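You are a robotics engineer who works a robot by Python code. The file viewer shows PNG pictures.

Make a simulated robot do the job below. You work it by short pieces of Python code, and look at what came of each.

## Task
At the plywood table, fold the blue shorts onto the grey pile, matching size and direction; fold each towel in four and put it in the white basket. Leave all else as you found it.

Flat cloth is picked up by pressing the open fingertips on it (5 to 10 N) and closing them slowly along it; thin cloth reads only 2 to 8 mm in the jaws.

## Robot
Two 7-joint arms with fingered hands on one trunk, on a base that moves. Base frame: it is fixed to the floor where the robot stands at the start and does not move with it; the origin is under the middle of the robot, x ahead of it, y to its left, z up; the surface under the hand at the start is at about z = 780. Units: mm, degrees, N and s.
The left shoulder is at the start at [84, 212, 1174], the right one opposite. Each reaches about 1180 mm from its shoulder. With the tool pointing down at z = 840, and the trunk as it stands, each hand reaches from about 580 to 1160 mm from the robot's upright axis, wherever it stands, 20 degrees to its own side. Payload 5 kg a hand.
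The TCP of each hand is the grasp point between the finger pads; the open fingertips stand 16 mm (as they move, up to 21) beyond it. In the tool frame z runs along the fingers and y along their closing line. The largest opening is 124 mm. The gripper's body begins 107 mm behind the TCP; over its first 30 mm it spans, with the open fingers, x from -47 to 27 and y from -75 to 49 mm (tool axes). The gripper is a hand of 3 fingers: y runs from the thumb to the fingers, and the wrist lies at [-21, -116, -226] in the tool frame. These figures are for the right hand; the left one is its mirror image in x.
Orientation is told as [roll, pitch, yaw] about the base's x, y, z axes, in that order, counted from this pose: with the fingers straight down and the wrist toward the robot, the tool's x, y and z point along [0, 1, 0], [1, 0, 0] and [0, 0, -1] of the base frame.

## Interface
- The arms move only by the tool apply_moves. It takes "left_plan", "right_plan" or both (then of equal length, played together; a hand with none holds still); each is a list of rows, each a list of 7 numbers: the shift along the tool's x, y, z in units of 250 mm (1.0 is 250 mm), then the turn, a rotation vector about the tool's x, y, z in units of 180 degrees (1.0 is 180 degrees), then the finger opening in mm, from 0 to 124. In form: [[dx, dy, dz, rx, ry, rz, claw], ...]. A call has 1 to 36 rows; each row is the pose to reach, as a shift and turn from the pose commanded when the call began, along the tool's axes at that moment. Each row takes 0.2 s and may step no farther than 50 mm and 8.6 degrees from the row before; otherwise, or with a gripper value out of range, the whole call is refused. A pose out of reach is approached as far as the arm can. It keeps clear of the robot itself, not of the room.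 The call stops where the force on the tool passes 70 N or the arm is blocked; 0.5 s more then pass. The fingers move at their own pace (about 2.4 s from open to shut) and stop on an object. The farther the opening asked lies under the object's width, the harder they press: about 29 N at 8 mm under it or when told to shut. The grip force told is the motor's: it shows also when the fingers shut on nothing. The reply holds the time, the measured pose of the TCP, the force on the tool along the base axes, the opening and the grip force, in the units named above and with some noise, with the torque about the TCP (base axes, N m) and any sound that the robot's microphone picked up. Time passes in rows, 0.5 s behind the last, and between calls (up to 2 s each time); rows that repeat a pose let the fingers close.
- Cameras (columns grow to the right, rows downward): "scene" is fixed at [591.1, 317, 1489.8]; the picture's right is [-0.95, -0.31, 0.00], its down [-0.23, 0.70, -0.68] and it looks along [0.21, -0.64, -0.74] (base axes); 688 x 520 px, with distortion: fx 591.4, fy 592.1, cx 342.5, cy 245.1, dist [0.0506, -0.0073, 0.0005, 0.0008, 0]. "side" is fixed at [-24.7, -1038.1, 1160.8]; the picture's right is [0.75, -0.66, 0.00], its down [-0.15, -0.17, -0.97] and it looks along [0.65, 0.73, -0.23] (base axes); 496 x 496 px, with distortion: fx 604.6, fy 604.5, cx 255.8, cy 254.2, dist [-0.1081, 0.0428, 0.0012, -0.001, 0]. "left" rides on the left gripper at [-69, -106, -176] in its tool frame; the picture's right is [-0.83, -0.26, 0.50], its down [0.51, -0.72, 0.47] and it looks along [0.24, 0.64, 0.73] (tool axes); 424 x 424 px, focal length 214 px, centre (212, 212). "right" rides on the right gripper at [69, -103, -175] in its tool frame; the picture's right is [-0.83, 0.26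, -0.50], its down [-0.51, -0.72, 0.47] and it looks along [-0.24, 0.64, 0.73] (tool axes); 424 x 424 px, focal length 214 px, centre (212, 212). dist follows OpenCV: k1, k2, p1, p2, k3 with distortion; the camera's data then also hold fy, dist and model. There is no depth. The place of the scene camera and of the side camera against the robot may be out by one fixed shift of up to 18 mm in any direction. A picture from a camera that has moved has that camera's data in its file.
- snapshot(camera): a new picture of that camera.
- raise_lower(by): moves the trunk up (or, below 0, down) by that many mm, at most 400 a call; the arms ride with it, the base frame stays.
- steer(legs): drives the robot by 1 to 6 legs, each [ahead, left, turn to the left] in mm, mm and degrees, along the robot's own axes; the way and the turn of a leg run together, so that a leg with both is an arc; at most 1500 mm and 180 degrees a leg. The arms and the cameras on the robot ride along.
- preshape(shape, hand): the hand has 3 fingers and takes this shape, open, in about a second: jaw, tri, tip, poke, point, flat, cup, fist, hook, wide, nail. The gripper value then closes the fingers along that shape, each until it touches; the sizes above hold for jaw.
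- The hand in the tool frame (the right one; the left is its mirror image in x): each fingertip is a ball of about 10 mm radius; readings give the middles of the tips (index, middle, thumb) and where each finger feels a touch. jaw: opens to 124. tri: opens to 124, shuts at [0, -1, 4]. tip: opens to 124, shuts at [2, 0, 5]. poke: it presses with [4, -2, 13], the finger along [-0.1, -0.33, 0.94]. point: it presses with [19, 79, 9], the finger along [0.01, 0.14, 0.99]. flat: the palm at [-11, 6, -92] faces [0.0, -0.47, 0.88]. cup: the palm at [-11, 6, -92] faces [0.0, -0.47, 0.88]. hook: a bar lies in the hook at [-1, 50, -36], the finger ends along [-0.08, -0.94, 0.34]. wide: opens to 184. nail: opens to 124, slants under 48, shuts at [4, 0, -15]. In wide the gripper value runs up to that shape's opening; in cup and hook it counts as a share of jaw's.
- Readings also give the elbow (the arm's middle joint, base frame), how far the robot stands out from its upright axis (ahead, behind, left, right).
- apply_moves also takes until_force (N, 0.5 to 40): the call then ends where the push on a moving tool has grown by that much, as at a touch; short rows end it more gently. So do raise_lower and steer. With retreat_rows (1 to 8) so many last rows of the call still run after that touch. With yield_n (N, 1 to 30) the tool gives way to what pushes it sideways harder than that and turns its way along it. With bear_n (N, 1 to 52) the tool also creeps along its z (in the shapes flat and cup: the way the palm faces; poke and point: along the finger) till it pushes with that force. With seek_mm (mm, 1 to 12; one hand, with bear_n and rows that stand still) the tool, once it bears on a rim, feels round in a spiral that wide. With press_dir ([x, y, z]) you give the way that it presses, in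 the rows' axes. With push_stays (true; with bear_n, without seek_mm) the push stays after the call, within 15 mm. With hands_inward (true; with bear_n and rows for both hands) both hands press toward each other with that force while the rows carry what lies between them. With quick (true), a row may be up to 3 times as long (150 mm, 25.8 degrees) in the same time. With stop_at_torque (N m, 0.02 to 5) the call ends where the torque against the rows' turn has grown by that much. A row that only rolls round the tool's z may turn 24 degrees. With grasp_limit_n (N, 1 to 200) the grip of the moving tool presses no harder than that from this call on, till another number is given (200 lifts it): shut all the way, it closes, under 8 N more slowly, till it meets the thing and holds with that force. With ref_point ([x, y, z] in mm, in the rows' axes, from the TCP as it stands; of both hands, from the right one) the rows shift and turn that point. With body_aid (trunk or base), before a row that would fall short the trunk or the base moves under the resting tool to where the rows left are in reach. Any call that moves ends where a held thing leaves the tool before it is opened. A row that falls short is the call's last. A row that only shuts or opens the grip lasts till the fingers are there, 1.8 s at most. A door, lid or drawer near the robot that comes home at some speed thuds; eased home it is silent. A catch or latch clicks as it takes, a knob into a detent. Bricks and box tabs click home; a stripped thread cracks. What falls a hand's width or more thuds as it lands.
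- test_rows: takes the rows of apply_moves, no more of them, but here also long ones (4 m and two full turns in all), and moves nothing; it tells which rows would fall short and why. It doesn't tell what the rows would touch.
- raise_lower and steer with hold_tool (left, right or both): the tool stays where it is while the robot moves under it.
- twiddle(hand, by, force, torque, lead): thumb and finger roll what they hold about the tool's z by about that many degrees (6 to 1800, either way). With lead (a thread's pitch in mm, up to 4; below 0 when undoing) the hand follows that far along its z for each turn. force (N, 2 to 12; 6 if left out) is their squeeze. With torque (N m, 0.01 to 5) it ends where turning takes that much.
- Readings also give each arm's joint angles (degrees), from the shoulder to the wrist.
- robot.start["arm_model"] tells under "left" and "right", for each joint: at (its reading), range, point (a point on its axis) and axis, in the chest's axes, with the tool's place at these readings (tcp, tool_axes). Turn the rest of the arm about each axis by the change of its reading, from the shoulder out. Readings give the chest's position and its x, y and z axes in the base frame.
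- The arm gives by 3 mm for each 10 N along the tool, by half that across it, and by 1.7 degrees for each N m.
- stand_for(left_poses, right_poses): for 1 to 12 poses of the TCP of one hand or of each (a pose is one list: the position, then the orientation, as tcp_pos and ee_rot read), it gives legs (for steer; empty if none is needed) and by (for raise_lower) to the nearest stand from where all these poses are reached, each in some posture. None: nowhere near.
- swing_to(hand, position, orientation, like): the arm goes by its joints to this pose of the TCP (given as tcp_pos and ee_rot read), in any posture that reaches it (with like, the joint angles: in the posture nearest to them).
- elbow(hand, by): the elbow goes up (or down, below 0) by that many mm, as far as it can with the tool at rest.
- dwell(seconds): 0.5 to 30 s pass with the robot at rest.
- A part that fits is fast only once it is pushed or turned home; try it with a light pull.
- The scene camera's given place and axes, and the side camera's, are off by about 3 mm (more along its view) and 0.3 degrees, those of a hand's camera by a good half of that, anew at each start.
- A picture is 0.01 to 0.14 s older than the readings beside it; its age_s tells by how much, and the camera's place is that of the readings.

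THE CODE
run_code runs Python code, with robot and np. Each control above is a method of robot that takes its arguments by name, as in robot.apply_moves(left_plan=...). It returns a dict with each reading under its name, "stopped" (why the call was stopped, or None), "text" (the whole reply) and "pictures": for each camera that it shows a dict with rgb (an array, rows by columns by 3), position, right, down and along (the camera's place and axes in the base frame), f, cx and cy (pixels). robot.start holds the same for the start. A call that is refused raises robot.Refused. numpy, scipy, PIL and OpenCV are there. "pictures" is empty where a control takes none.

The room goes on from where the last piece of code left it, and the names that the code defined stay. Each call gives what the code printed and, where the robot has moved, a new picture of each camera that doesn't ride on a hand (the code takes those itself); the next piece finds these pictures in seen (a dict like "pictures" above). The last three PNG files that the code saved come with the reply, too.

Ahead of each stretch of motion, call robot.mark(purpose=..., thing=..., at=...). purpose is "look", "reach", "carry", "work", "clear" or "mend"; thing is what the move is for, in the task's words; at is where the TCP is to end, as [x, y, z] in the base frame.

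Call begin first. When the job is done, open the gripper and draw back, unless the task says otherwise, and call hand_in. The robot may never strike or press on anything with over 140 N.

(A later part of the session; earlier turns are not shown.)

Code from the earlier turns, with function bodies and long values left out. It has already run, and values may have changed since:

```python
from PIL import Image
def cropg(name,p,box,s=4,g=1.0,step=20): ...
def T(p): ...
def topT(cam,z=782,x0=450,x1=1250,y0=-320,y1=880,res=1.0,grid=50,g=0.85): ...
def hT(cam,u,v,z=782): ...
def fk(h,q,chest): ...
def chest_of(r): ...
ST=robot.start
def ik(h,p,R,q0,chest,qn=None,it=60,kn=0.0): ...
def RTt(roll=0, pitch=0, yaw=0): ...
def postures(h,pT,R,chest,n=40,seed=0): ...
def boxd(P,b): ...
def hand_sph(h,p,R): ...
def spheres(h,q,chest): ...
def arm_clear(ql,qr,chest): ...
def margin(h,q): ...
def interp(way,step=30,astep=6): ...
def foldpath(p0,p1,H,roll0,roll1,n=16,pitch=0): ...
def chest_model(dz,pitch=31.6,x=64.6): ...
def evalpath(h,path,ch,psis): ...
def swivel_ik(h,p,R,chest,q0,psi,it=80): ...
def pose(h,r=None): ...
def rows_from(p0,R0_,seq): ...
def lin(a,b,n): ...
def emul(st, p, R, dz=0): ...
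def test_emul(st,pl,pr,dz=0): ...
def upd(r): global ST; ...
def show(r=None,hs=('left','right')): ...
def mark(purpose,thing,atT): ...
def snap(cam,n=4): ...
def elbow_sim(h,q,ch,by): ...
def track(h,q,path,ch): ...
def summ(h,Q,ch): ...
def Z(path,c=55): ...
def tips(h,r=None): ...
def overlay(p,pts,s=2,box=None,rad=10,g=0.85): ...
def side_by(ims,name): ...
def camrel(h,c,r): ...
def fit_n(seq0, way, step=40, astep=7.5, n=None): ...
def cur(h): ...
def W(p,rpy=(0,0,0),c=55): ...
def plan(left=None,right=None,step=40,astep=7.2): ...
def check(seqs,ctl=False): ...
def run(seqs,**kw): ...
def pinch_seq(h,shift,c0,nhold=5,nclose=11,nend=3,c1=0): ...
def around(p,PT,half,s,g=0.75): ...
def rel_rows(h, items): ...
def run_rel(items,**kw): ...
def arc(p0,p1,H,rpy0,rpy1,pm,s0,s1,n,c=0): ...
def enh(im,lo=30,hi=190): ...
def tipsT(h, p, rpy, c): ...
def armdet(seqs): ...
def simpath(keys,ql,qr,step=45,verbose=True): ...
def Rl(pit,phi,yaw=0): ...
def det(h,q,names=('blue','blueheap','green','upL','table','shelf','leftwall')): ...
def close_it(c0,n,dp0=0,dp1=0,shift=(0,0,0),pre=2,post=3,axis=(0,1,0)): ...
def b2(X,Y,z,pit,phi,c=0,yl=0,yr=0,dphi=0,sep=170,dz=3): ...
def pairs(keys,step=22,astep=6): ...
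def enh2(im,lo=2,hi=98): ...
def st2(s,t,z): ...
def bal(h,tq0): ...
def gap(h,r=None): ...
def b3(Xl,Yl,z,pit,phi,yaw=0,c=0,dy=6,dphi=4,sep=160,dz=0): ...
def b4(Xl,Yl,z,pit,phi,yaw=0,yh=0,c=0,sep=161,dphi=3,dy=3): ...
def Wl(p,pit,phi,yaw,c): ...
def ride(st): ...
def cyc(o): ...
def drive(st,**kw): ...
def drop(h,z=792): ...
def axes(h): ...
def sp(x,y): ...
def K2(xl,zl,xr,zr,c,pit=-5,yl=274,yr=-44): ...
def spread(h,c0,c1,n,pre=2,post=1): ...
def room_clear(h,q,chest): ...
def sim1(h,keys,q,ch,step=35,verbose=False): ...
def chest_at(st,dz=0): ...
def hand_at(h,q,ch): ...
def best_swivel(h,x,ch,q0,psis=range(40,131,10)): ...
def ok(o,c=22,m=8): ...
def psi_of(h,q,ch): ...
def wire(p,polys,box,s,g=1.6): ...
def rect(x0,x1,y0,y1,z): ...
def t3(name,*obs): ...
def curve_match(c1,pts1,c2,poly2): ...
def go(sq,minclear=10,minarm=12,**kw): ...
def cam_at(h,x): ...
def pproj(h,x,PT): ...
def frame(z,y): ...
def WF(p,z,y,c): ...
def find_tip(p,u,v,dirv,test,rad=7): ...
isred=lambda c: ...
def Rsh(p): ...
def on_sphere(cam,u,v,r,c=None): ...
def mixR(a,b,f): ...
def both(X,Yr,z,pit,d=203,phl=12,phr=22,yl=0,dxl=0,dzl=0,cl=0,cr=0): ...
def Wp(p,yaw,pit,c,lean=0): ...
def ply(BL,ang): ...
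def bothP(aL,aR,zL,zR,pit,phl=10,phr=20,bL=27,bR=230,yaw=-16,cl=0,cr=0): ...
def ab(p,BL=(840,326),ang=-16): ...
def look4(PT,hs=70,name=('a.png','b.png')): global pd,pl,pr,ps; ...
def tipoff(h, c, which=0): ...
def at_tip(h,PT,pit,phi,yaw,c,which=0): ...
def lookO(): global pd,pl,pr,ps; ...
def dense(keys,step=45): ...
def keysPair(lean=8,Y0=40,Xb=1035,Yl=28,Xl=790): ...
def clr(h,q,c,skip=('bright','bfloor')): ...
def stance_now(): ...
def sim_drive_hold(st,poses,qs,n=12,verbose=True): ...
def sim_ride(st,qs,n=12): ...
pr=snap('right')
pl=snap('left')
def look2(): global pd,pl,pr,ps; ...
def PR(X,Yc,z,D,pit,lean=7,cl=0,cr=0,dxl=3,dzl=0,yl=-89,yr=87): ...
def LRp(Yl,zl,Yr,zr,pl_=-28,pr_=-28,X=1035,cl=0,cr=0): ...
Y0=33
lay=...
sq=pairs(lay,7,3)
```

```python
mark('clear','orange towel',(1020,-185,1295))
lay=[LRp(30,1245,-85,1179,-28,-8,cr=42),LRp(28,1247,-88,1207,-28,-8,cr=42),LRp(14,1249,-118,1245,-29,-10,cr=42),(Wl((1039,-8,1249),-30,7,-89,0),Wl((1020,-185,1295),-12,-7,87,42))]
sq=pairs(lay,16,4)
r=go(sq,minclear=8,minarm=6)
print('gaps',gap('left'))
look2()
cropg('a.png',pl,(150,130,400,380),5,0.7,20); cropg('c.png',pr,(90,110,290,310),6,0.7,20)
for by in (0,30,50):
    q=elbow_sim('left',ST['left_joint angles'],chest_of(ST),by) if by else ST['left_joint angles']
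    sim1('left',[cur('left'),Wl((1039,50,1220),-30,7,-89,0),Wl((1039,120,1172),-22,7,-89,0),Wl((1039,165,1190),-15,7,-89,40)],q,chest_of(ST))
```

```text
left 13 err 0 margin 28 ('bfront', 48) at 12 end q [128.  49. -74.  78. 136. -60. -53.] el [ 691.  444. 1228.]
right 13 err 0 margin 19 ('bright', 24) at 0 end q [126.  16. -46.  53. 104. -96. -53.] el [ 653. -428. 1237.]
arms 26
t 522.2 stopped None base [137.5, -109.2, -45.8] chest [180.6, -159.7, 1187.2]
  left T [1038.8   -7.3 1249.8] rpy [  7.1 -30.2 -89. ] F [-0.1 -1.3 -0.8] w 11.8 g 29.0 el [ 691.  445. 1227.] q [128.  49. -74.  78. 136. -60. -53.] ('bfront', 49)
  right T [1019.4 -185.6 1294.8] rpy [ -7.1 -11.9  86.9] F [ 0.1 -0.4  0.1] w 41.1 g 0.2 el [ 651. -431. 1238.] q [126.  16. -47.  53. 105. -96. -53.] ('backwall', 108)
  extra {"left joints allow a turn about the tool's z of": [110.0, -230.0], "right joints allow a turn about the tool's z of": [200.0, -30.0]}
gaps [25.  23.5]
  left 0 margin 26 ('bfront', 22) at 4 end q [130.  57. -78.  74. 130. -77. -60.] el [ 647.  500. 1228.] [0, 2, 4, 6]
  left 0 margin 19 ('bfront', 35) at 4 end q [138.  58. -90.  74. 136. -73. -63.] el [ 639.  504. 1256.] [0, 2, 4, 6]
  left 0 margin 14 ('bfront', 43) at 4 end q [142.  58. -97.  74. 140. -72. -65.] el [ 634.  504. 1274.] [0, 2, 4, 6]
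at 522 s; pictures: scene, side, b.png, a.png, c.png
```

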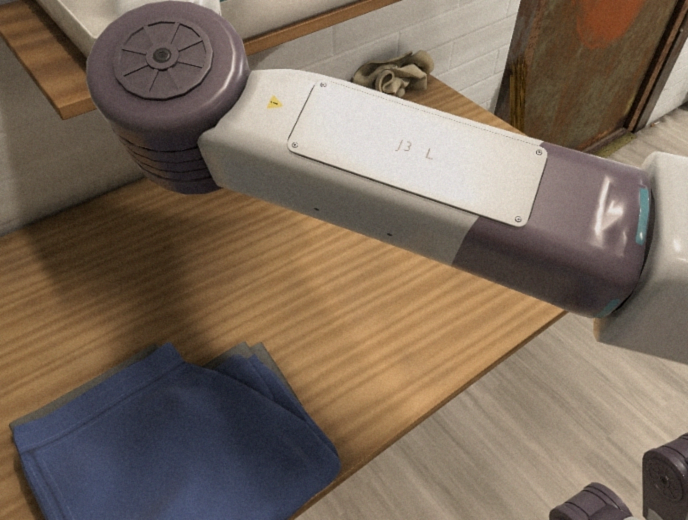

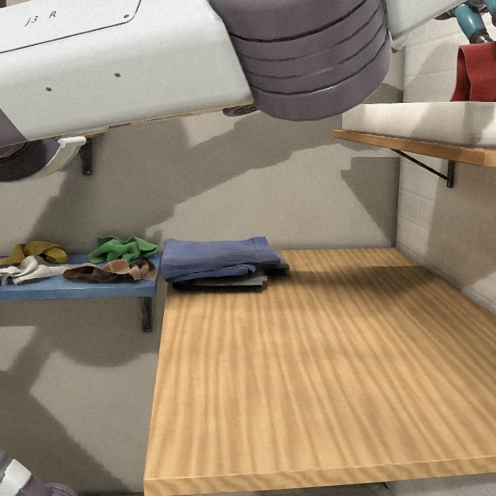

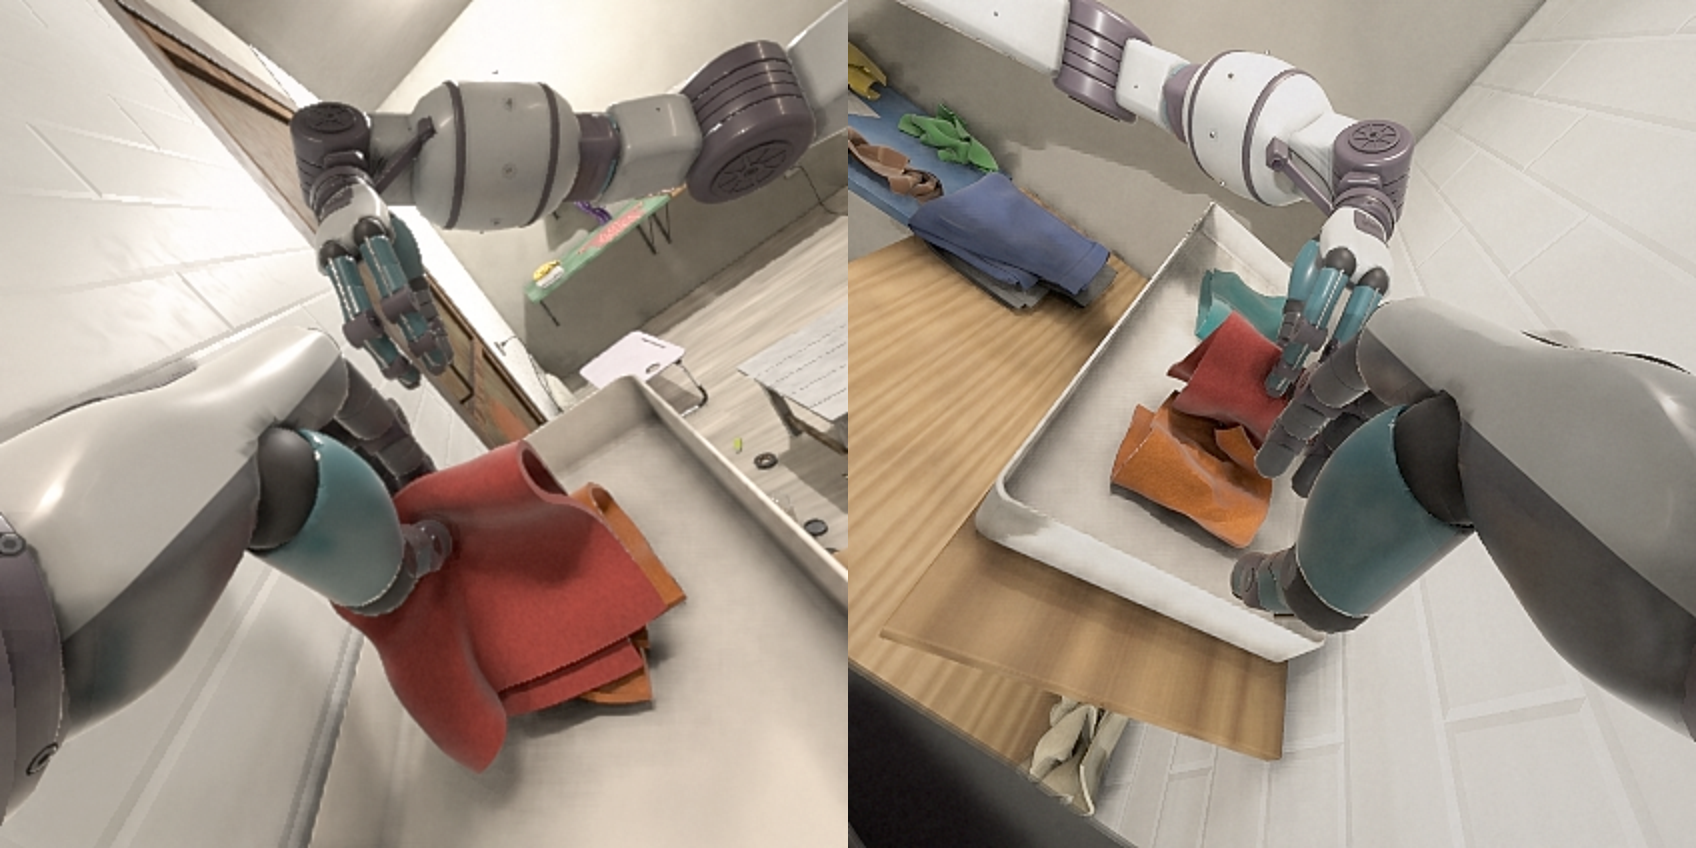

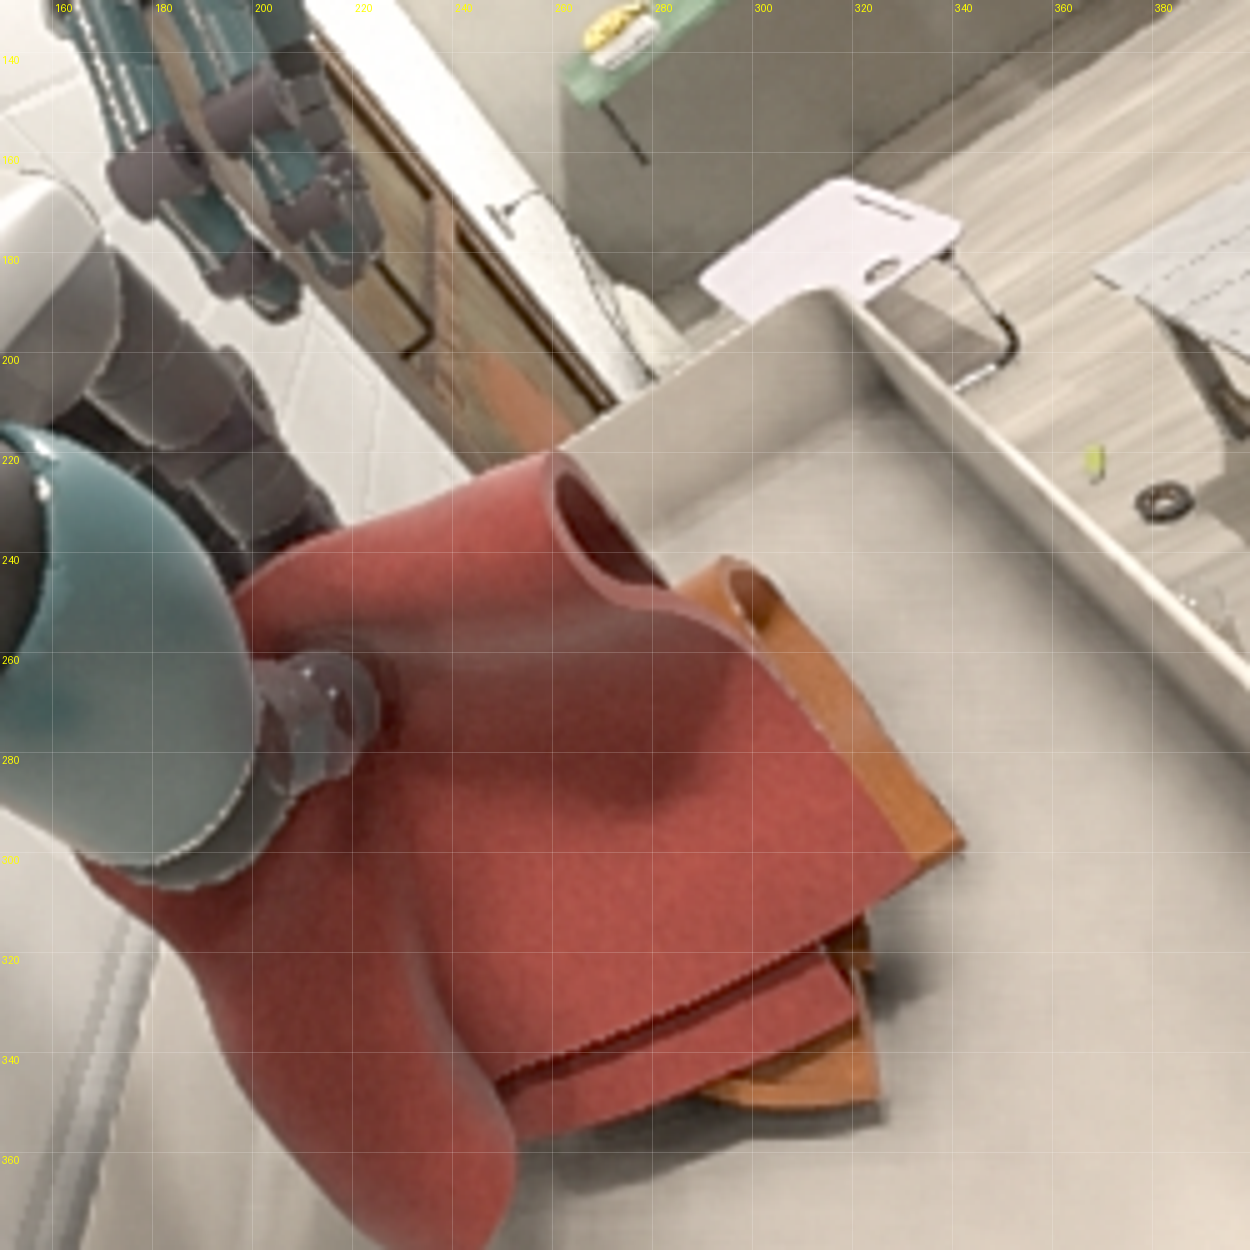

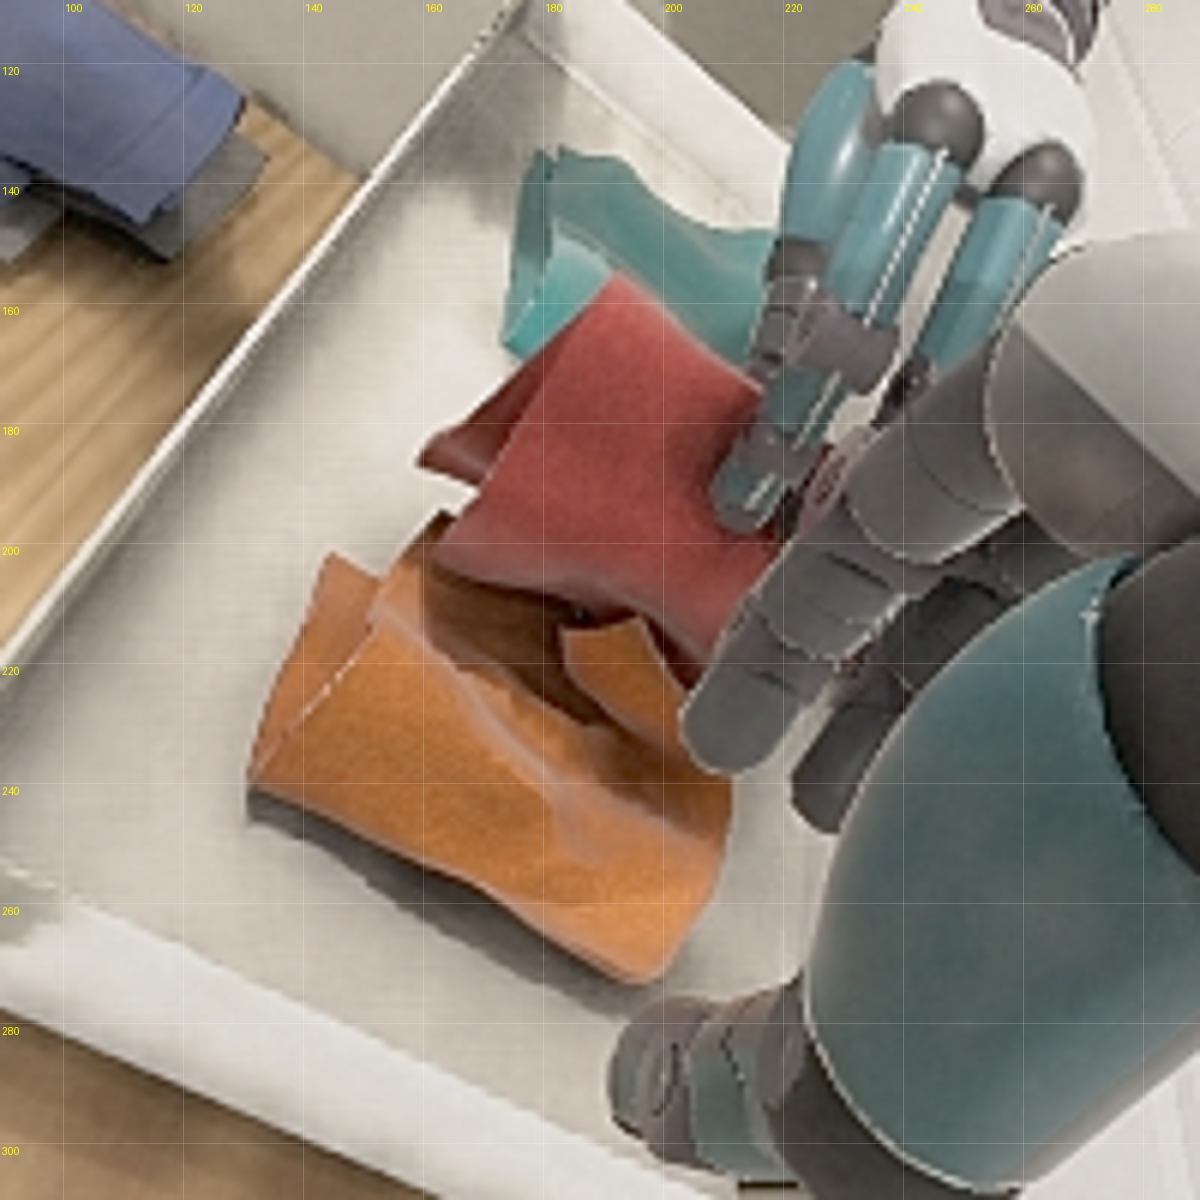

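```python
t3('red outer front',(pr,159,186),(pl,333,301))
mark('carry','red towel',(1039,122,1178))
LL=lambda Y,z,pit,c=0,X=1039: Wl((X,Y,z),pit,7,-89,c)
sq=plan(left=[LL(8,1238,-31),LL(42,1221,-31),LL(85,1201,-28),LL(122,1178,-22)],step=12)
r=go(sq,minclear=15,minarm=10)
print('gaps',gap('left'))
look2()
cropg('a.png',pl,(150,130,400,380),5,0.7,20); cropg('c.png',pr,(90,110,290,310),6,0.7,20)
```

```text
red outer front [ 963.   21. 1169.] [[np.float64(-0.6), np.float64(-0.3)], [np.float64(-1.5), np.float64(0.5)]]
left 16 err 0 margin 26 ('bfront', 23) at 10 end q [126.  57. -76.  77. 134. -69. -60.] el [ 650.  499. 1208.]
arms 95
t 526.1 stopped None base [137.4, -109.2, -45.8] chest [180.5, -159.9, 1186.7]
  left T [1038.4  121.9 1178.6] rpy [  6.6 -21.7 -88.8] F [-0.7 -1.  -0.2] w 11.5 g 28.9 el [ 652.  498. 1207.] q [126.  57. -75.  77. 134. -70. -60.] ('bfront', 26)
  extra {"left joints allow a turn about the tool's z of": [110.0, -240.0]}
gaps [25.4 23.5]
at 526 s; pictures: scene, side, b.png, a.png, c.png
```

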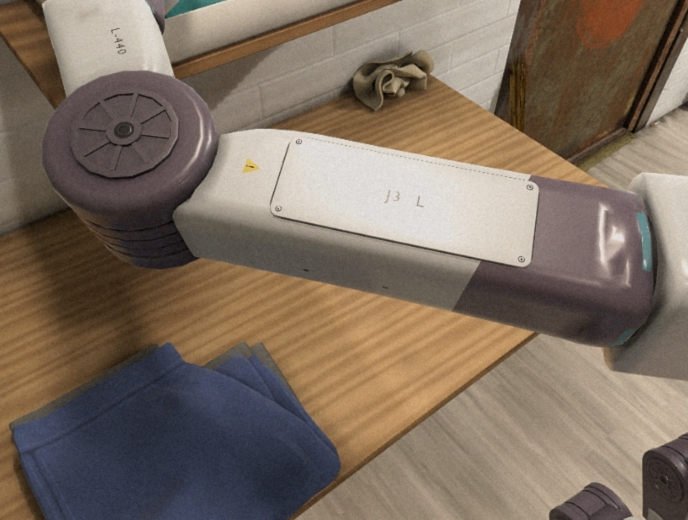

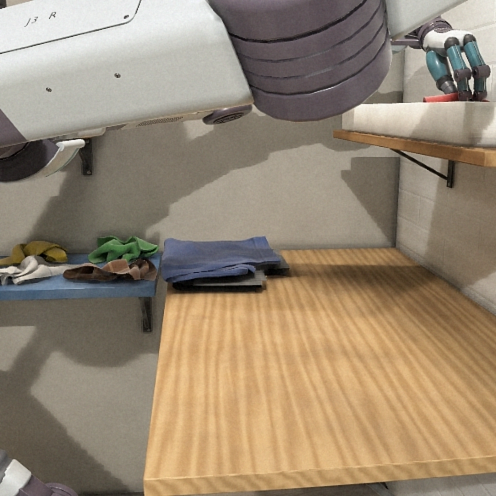

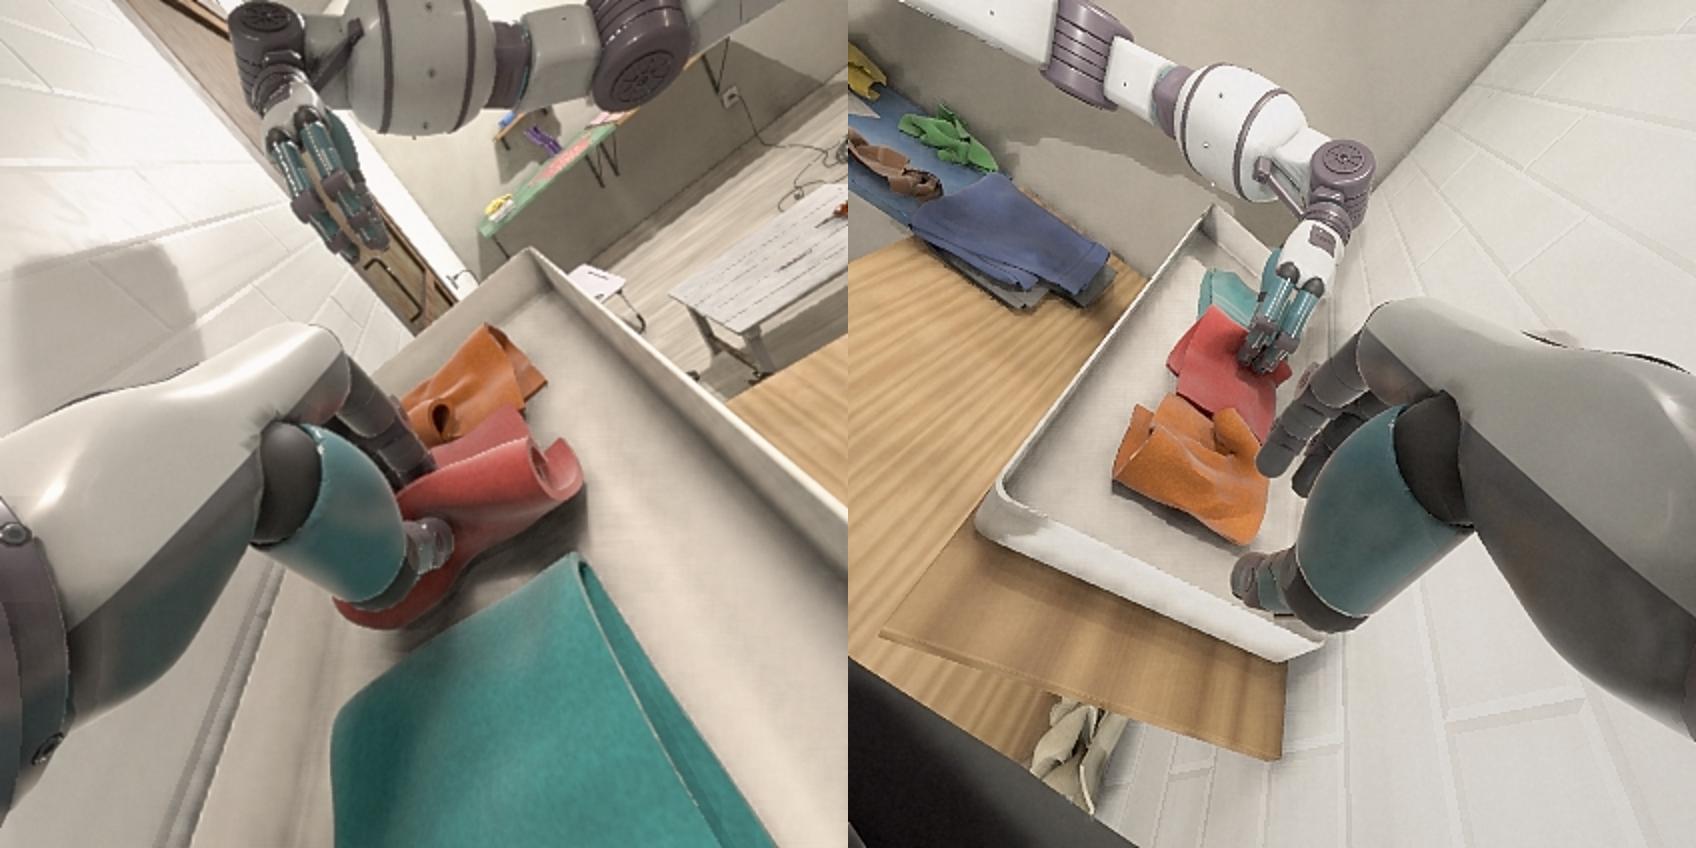

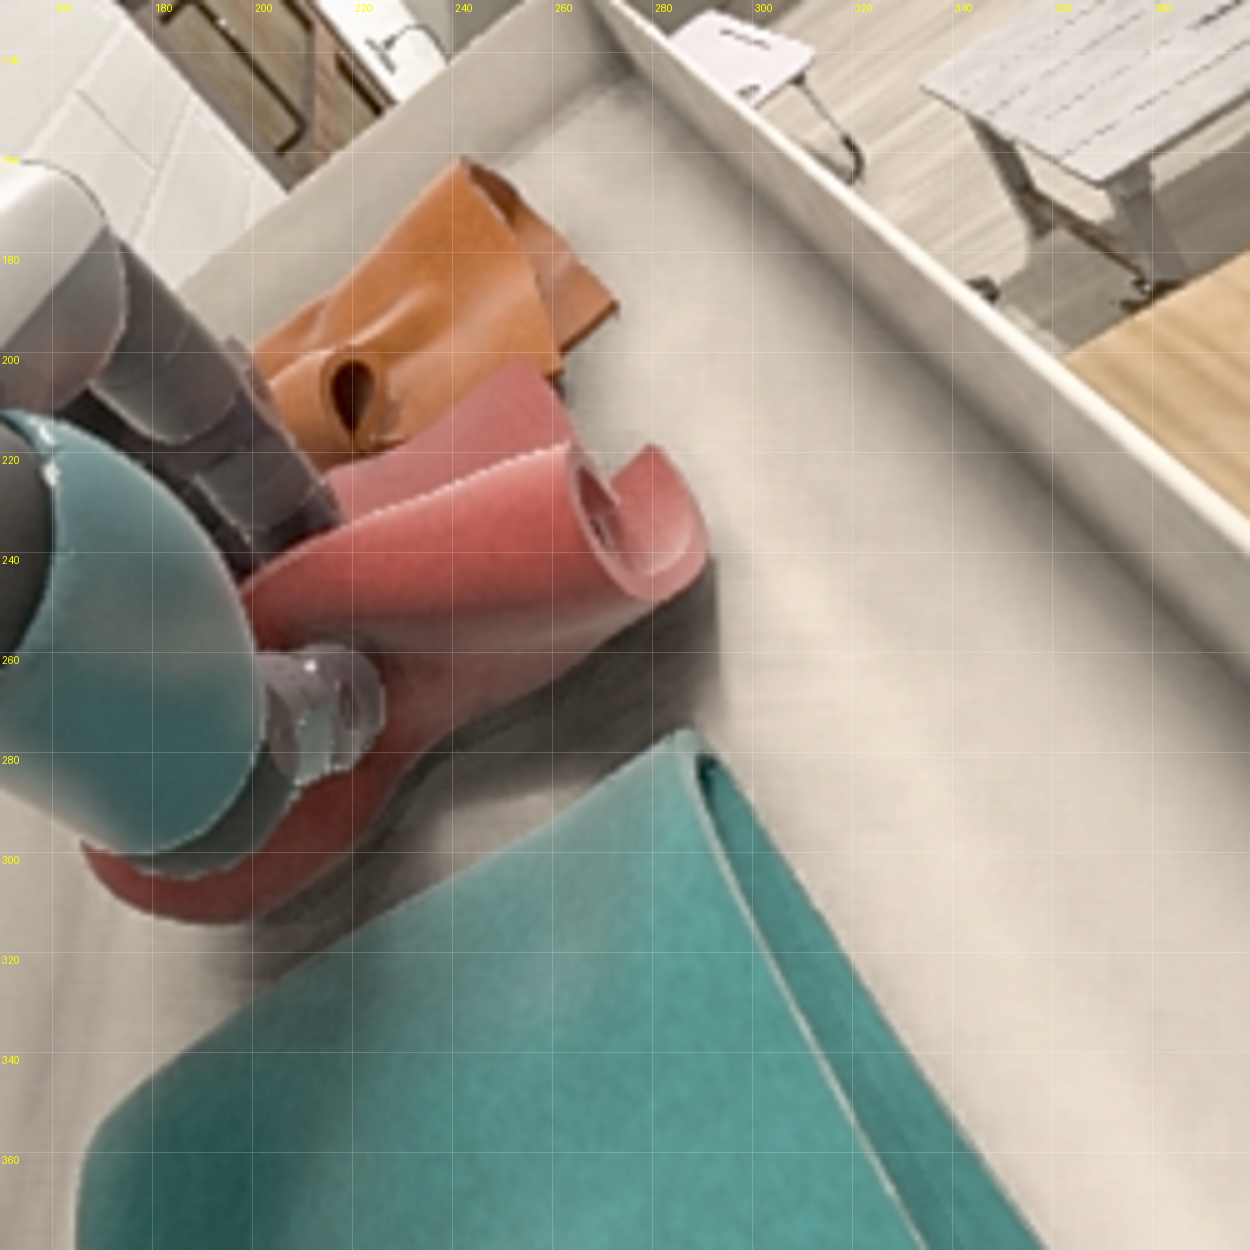

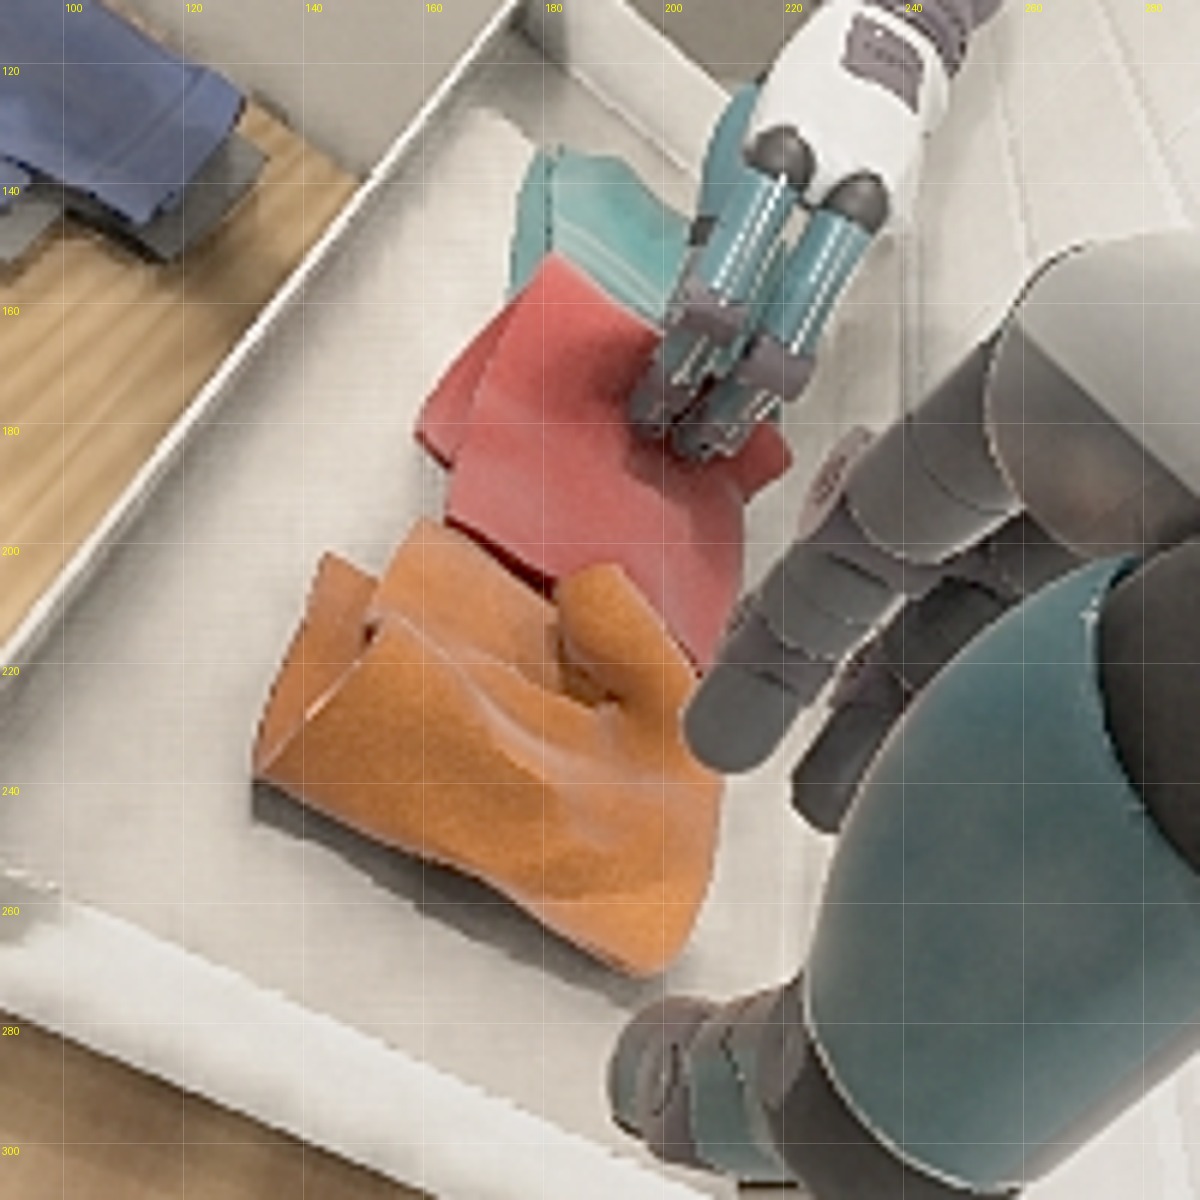

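```python
t3('red outer front',(pr,159,182),(pl,280,218.5))
t3('red inner front',(pr,163.5,196),(pl,256,201))
t3('red ridge front',(pr,181.5,151.5),(pl,264,218))
t3('o outer front',(pr,144,202),(pl,273,190.5))
t3('o inner front',(pr,159.5,196),(pl,262,204))
t3('o fold front',(pr,132,239),(pl,242,161))
t3('o loop top',(pr,188,204),(pl,219,199))
print('o fold back',hT(pr,197,272,1150),'red back',hT(pr,221,186,1160),hT(pl,166,299,1170))
print('teal corner',hT(pl,287,276,1152))
```

```text
red outer front [ 965.   71. 1140.] [[np.float64(-0.0), np.float64(-0.0)], [np.float64(-0.1), np.float64(0.0)]]
red inner front [ 982.   24. 1152.] [[np.float64(-0.5), np.float64(-0.2)], [np.float64(-0.8), np.float64(0.3)]]
red ridge front [ 968.  136. 1198.] [[np.float64(-0.7), np.float64(-0.3)], [np.float64(-2.0), np.float64(0.8)]]
o outer front [ 957.   -2. 1135.] [[np.float64(-0.2), np.float64(-0.1)], [np.float64(-0.3), np.float64(0.2)]]
o inner front [ 977.   27. 1144.] [[np.float64(-0.2), np.float64(-0.1)], [np.float64(-0.3), np.float64(0.1)]]
o fold front [ 970. -110. 1162.] [[np.float64(3.9), np.float64(1.4)], [np.float64(2.9), np.float64(-1.6)]]
o loop top [1025.    9. 1181.] [[np.float64(-1.2), np.float64(-0.2)], [np.float64(-1.6), np.float64(0.4)]]
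o fold back [1093.2  -99.3 1150. ] red back [1117.6  189.4 1160. ] [1112.8  127.1 1170. ]
teal corner [ 978.2  158.7 1152. ]
at 526 s; pictures: none, as the robot has not moved
```

```python
mark('clear','red towel',(1030,175,1265))
lay=[LL(130,1175,-12),LL(131,1176,-7,22),LL(136,1179,-4,44),LL(165,1183,-2,44),LL(190,1190,-2,44),LL(196,1225,-8,44),LL(175,1265,-18,44,X=1030)]
sq=plan(left=lay,step=12,astep=4)
r=go(sq,minclear=15,minarm=10)
look2()
def lookB():
    im=Image.new('RGB',(1500,1200))
    im.paste(topT(pl,1150,900,1190,-170,420,0.4,50),(0,0)); im.paste(topT(pr,1150,900,1190,-170,420,0.4,50).crop((0,100,1475,725)),(0,600)); im.save('a.png')
lookB(); cropg('c.png',pr,(90,110,290,310),6,0.7,20); cropg('b.png',pl,(160,120,360,320),6,0.7,20)
```

```text
left 20 err 0 margin 30 ('bfront', 31) at 0 end q [134.  56. -75.  71. 132. -81. -57.] el [ 648.  495. 1251.]
arms 219
t 530.6 stopped None base [137.4, -109.2, -45.8] chest [181.3, -160.8, 1182.5]
  left T [1030.3  175.  1264.7] rpy [  7.1 -18.  -88.9] F [-0.4 -0.9 -0.3] w 43.3 g 0.0 el [ 647.  495. 1251.] q [136.  56. -77.  70. 133. -81. -57.] ('backwall', 92)
  extra {"left joints allow a turn about the tool's z of": [50.0, -230.0]}
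at 531 s; pictures: scene, side, a.png, c.png, b.png
```

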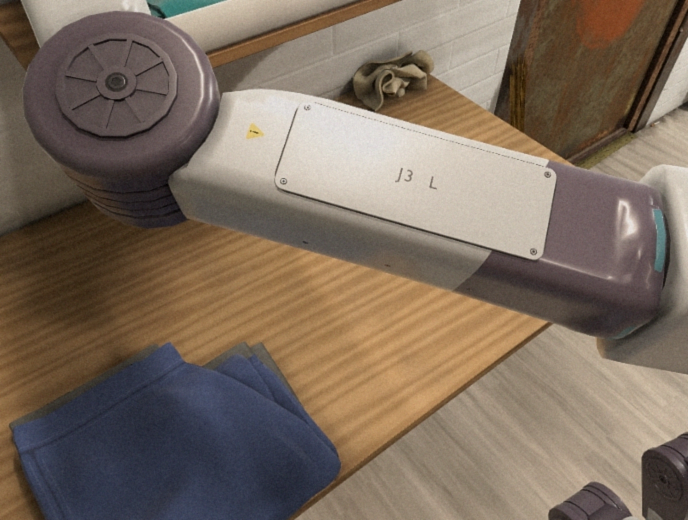

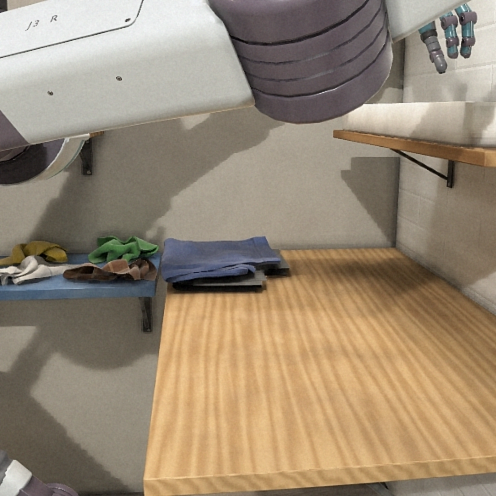

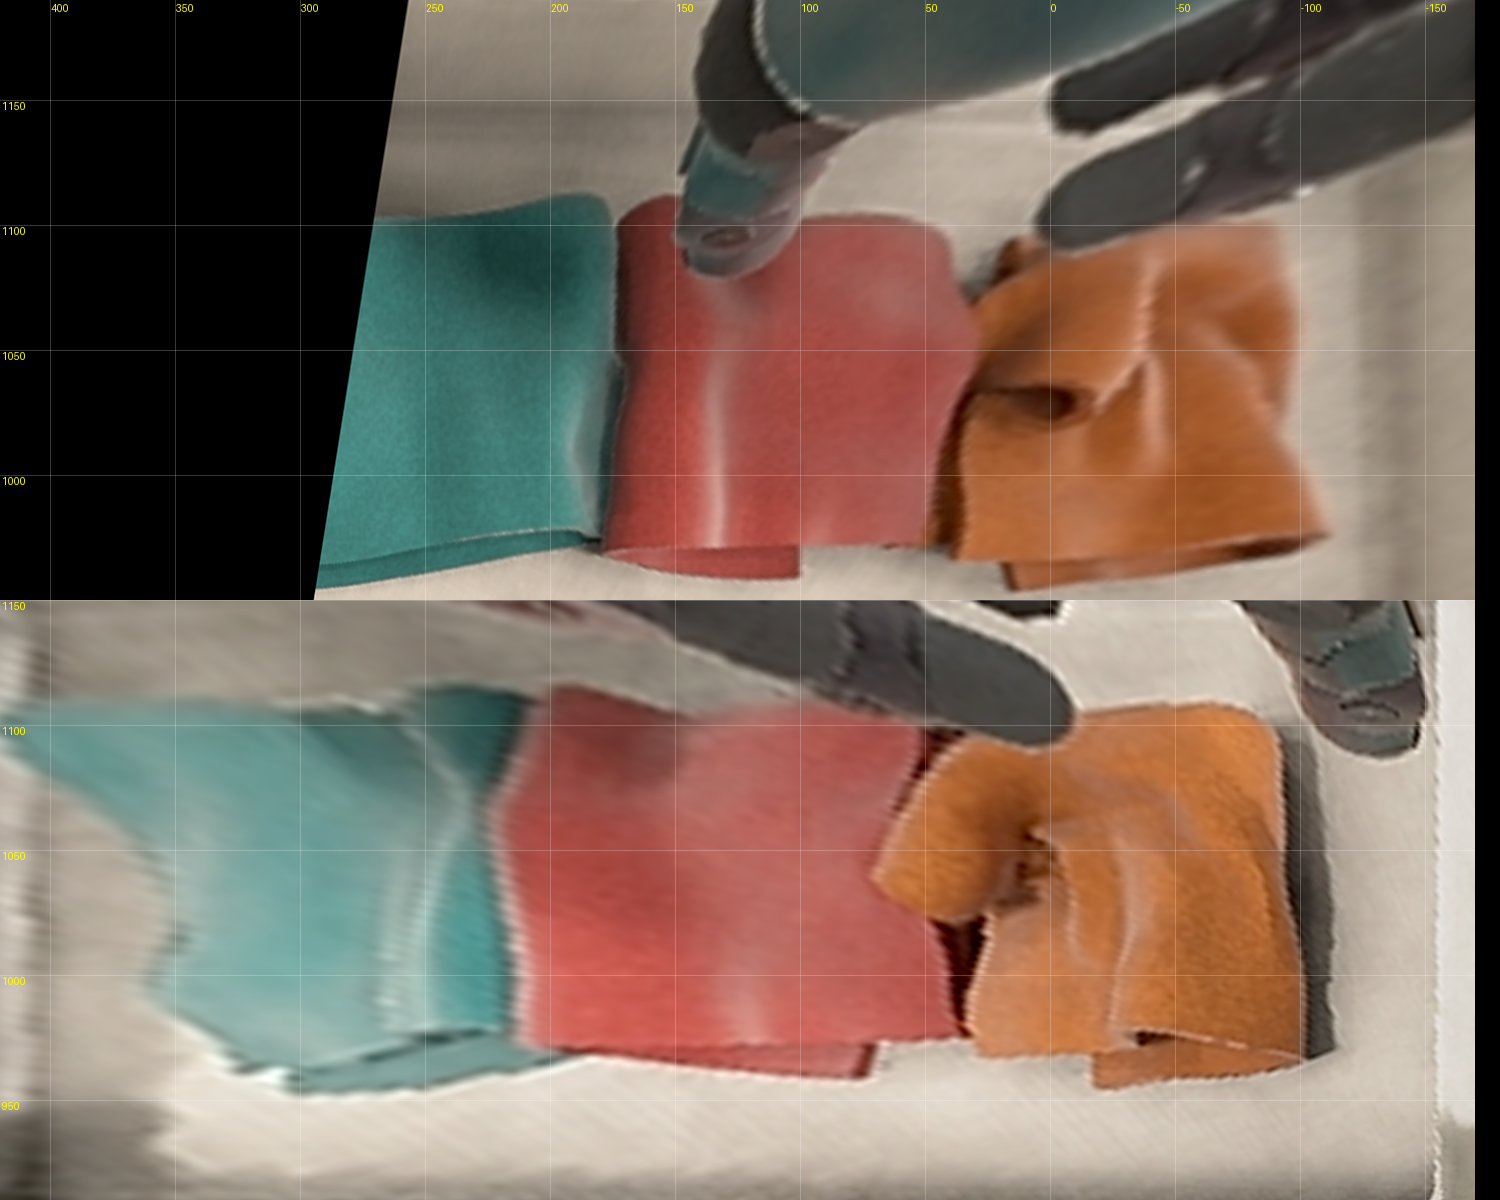

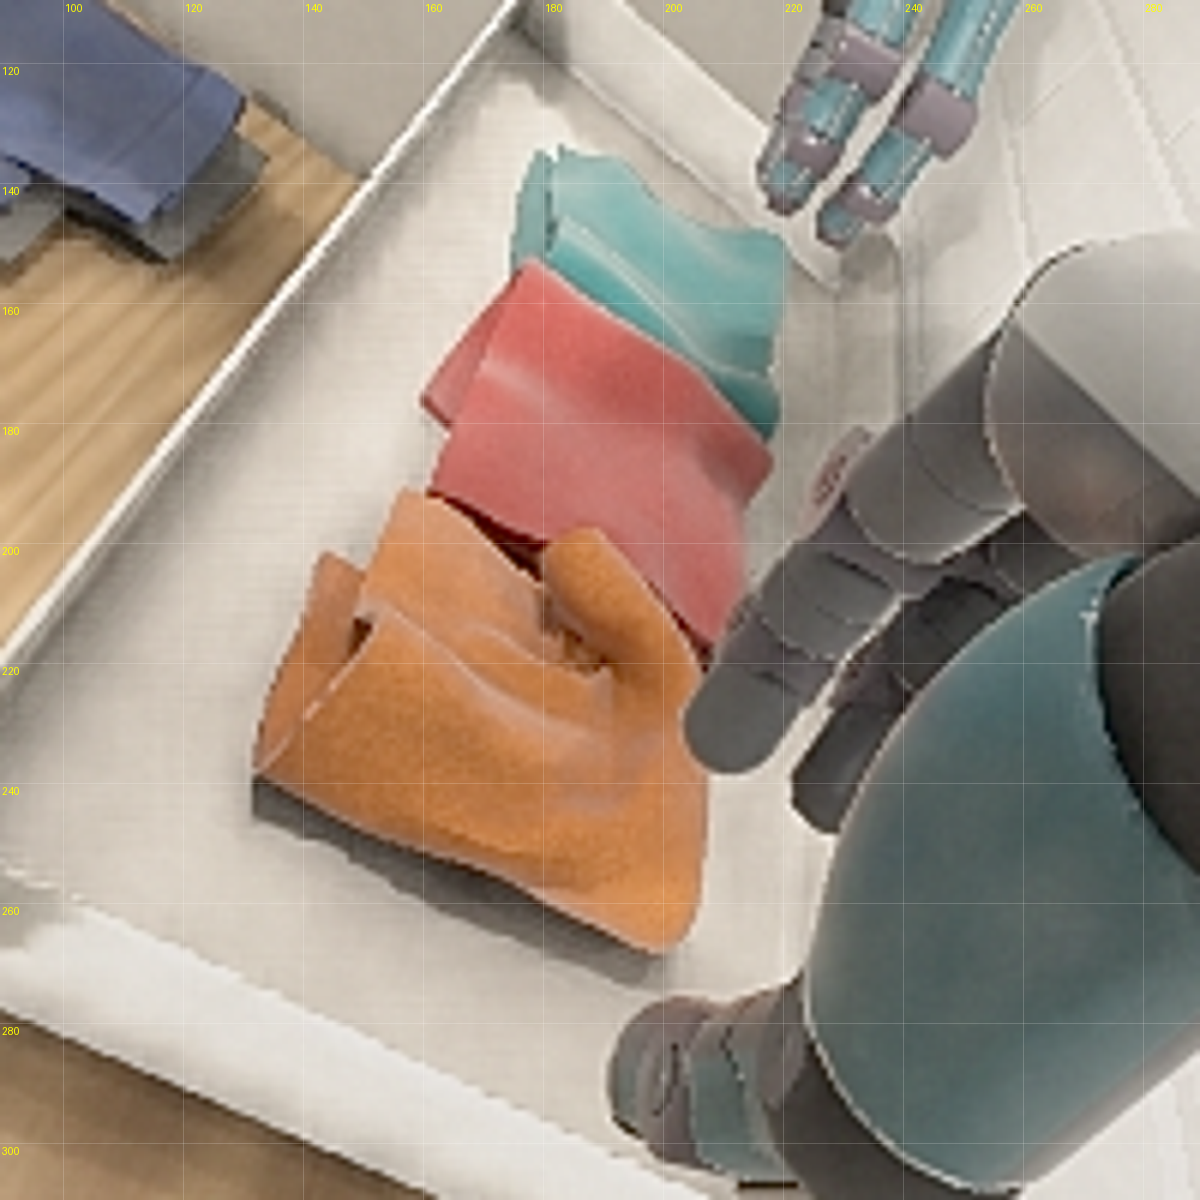

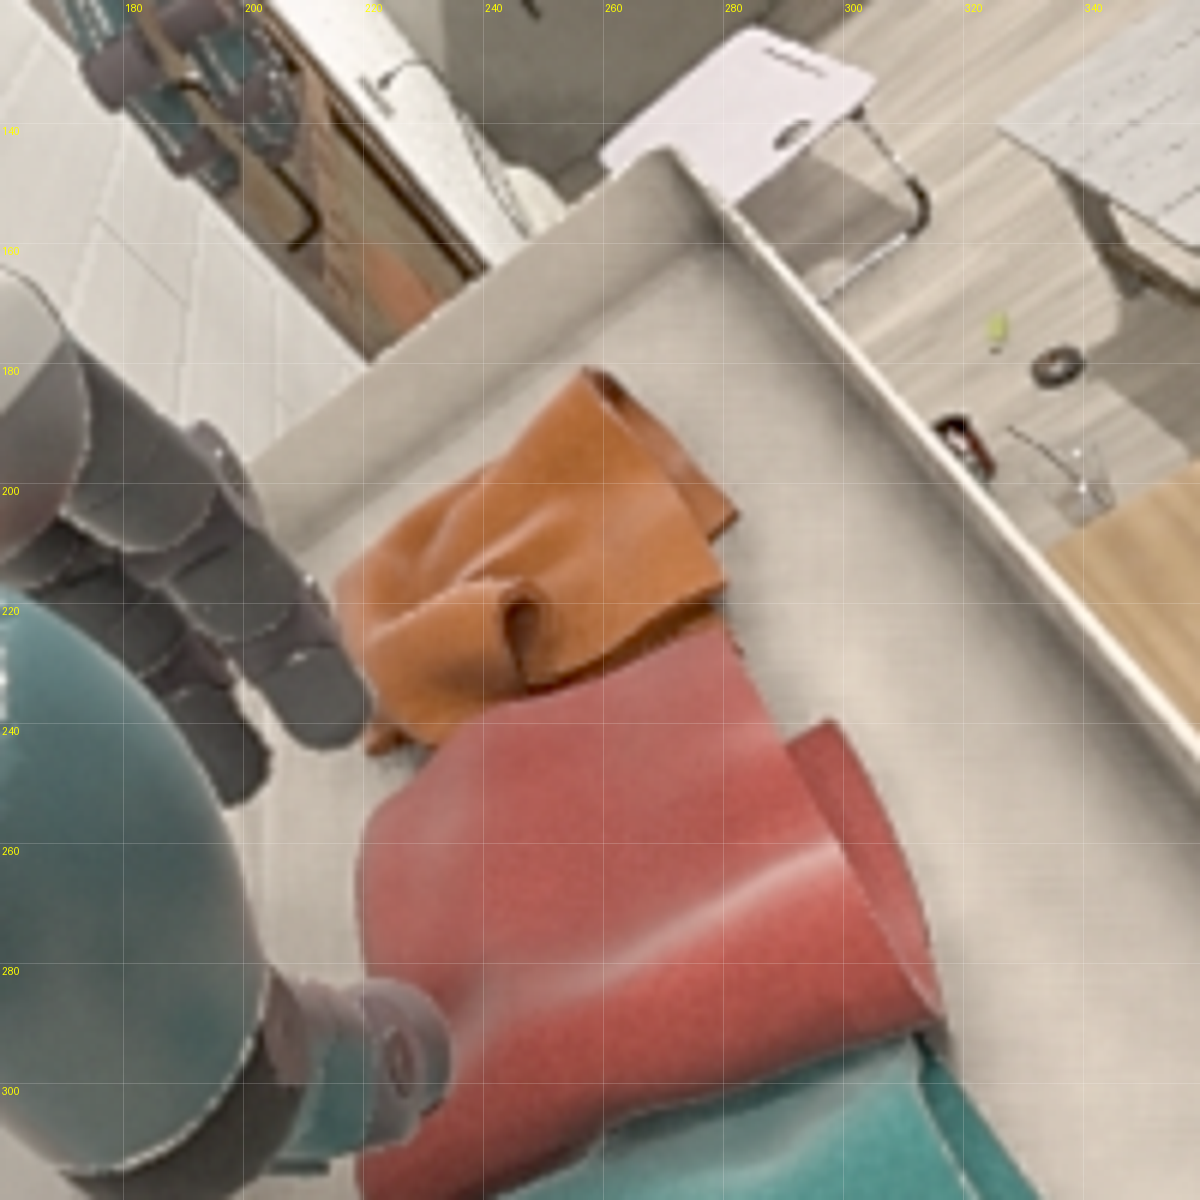

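```python
t3('red outer front',(pr,159.7,176),(pl,298,239.5))
t3('red inner front',(pr,161,191.5),(pl,279,223.5))
t3('red fold front',(pr,177,152.5),(pl,314,288))
t3('o outer front',(pr,143.5,202),(pl,282,205))
t3('o inner front',(pr,156.5,191.5),(pl,280,217))
t3('o fold front',(pr,132,238.5),(pl,257,181))
t3('o loop top',(pr,185,198),(pl,246,216.5))
t3('teal fold front',(pr,183,146),(pl,311,292))
pr=snap('right',8); pl=snap('left',8)
cropg('a.png',pl,(200,170,330,310),10,0.7,10); cropg('b.png',pr,(120,125,230,280),9,0.7,10)
cropg('c.png',pl,(160,230,424,424),5,0.7,20)
```

```text
red outer front [ 961.   91. 1139.] [[np.float64(0.1), np.float64(0.1)], [np.float64(0.1), np.float64(-0.1)]]
red inner front [ 976.   42. 1143.] [[np.float64(-0.5), np.float64(-0.2)], [np.float64(-0.6), np.float64(0.2)]]
red fold front [ 968.  185. 1163.] [[np.float64(0.1), np.float64(0.1)], [np.float64(0.2), np.float64(-0.1)]]
o outer front [ 957.   -5. 1136.] [[np.float64(-0.2), np.float64(-0.1)], [np.float64(-0.2), np.float64(0.1)]]
o inner front [ 968.   32. 1145.] [[np.float64(-0.1), np.float64(-0.0)], [np.float64(-0.1), np.float64(0.0)]]
o fold front [ 970. -103. 1153.] [[np.float64(2.9), np.float64(1.1)], [np.float64(1.9), np.float64(-1.0)]]
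o loop top [1016.   22. 1179.] [[np.float64(-1.0), np.float64(-0.3)], [np.float64(-1.1), np.float64(0.3)]]
teal fold front [ 970.  198. 1180.] [[np.float64(-0.2), np.float64(-0.1)], [np.float64(-0.6), np.float64(0.2)]]
at 531 s; pictures: a.png, b.png, c.png
```

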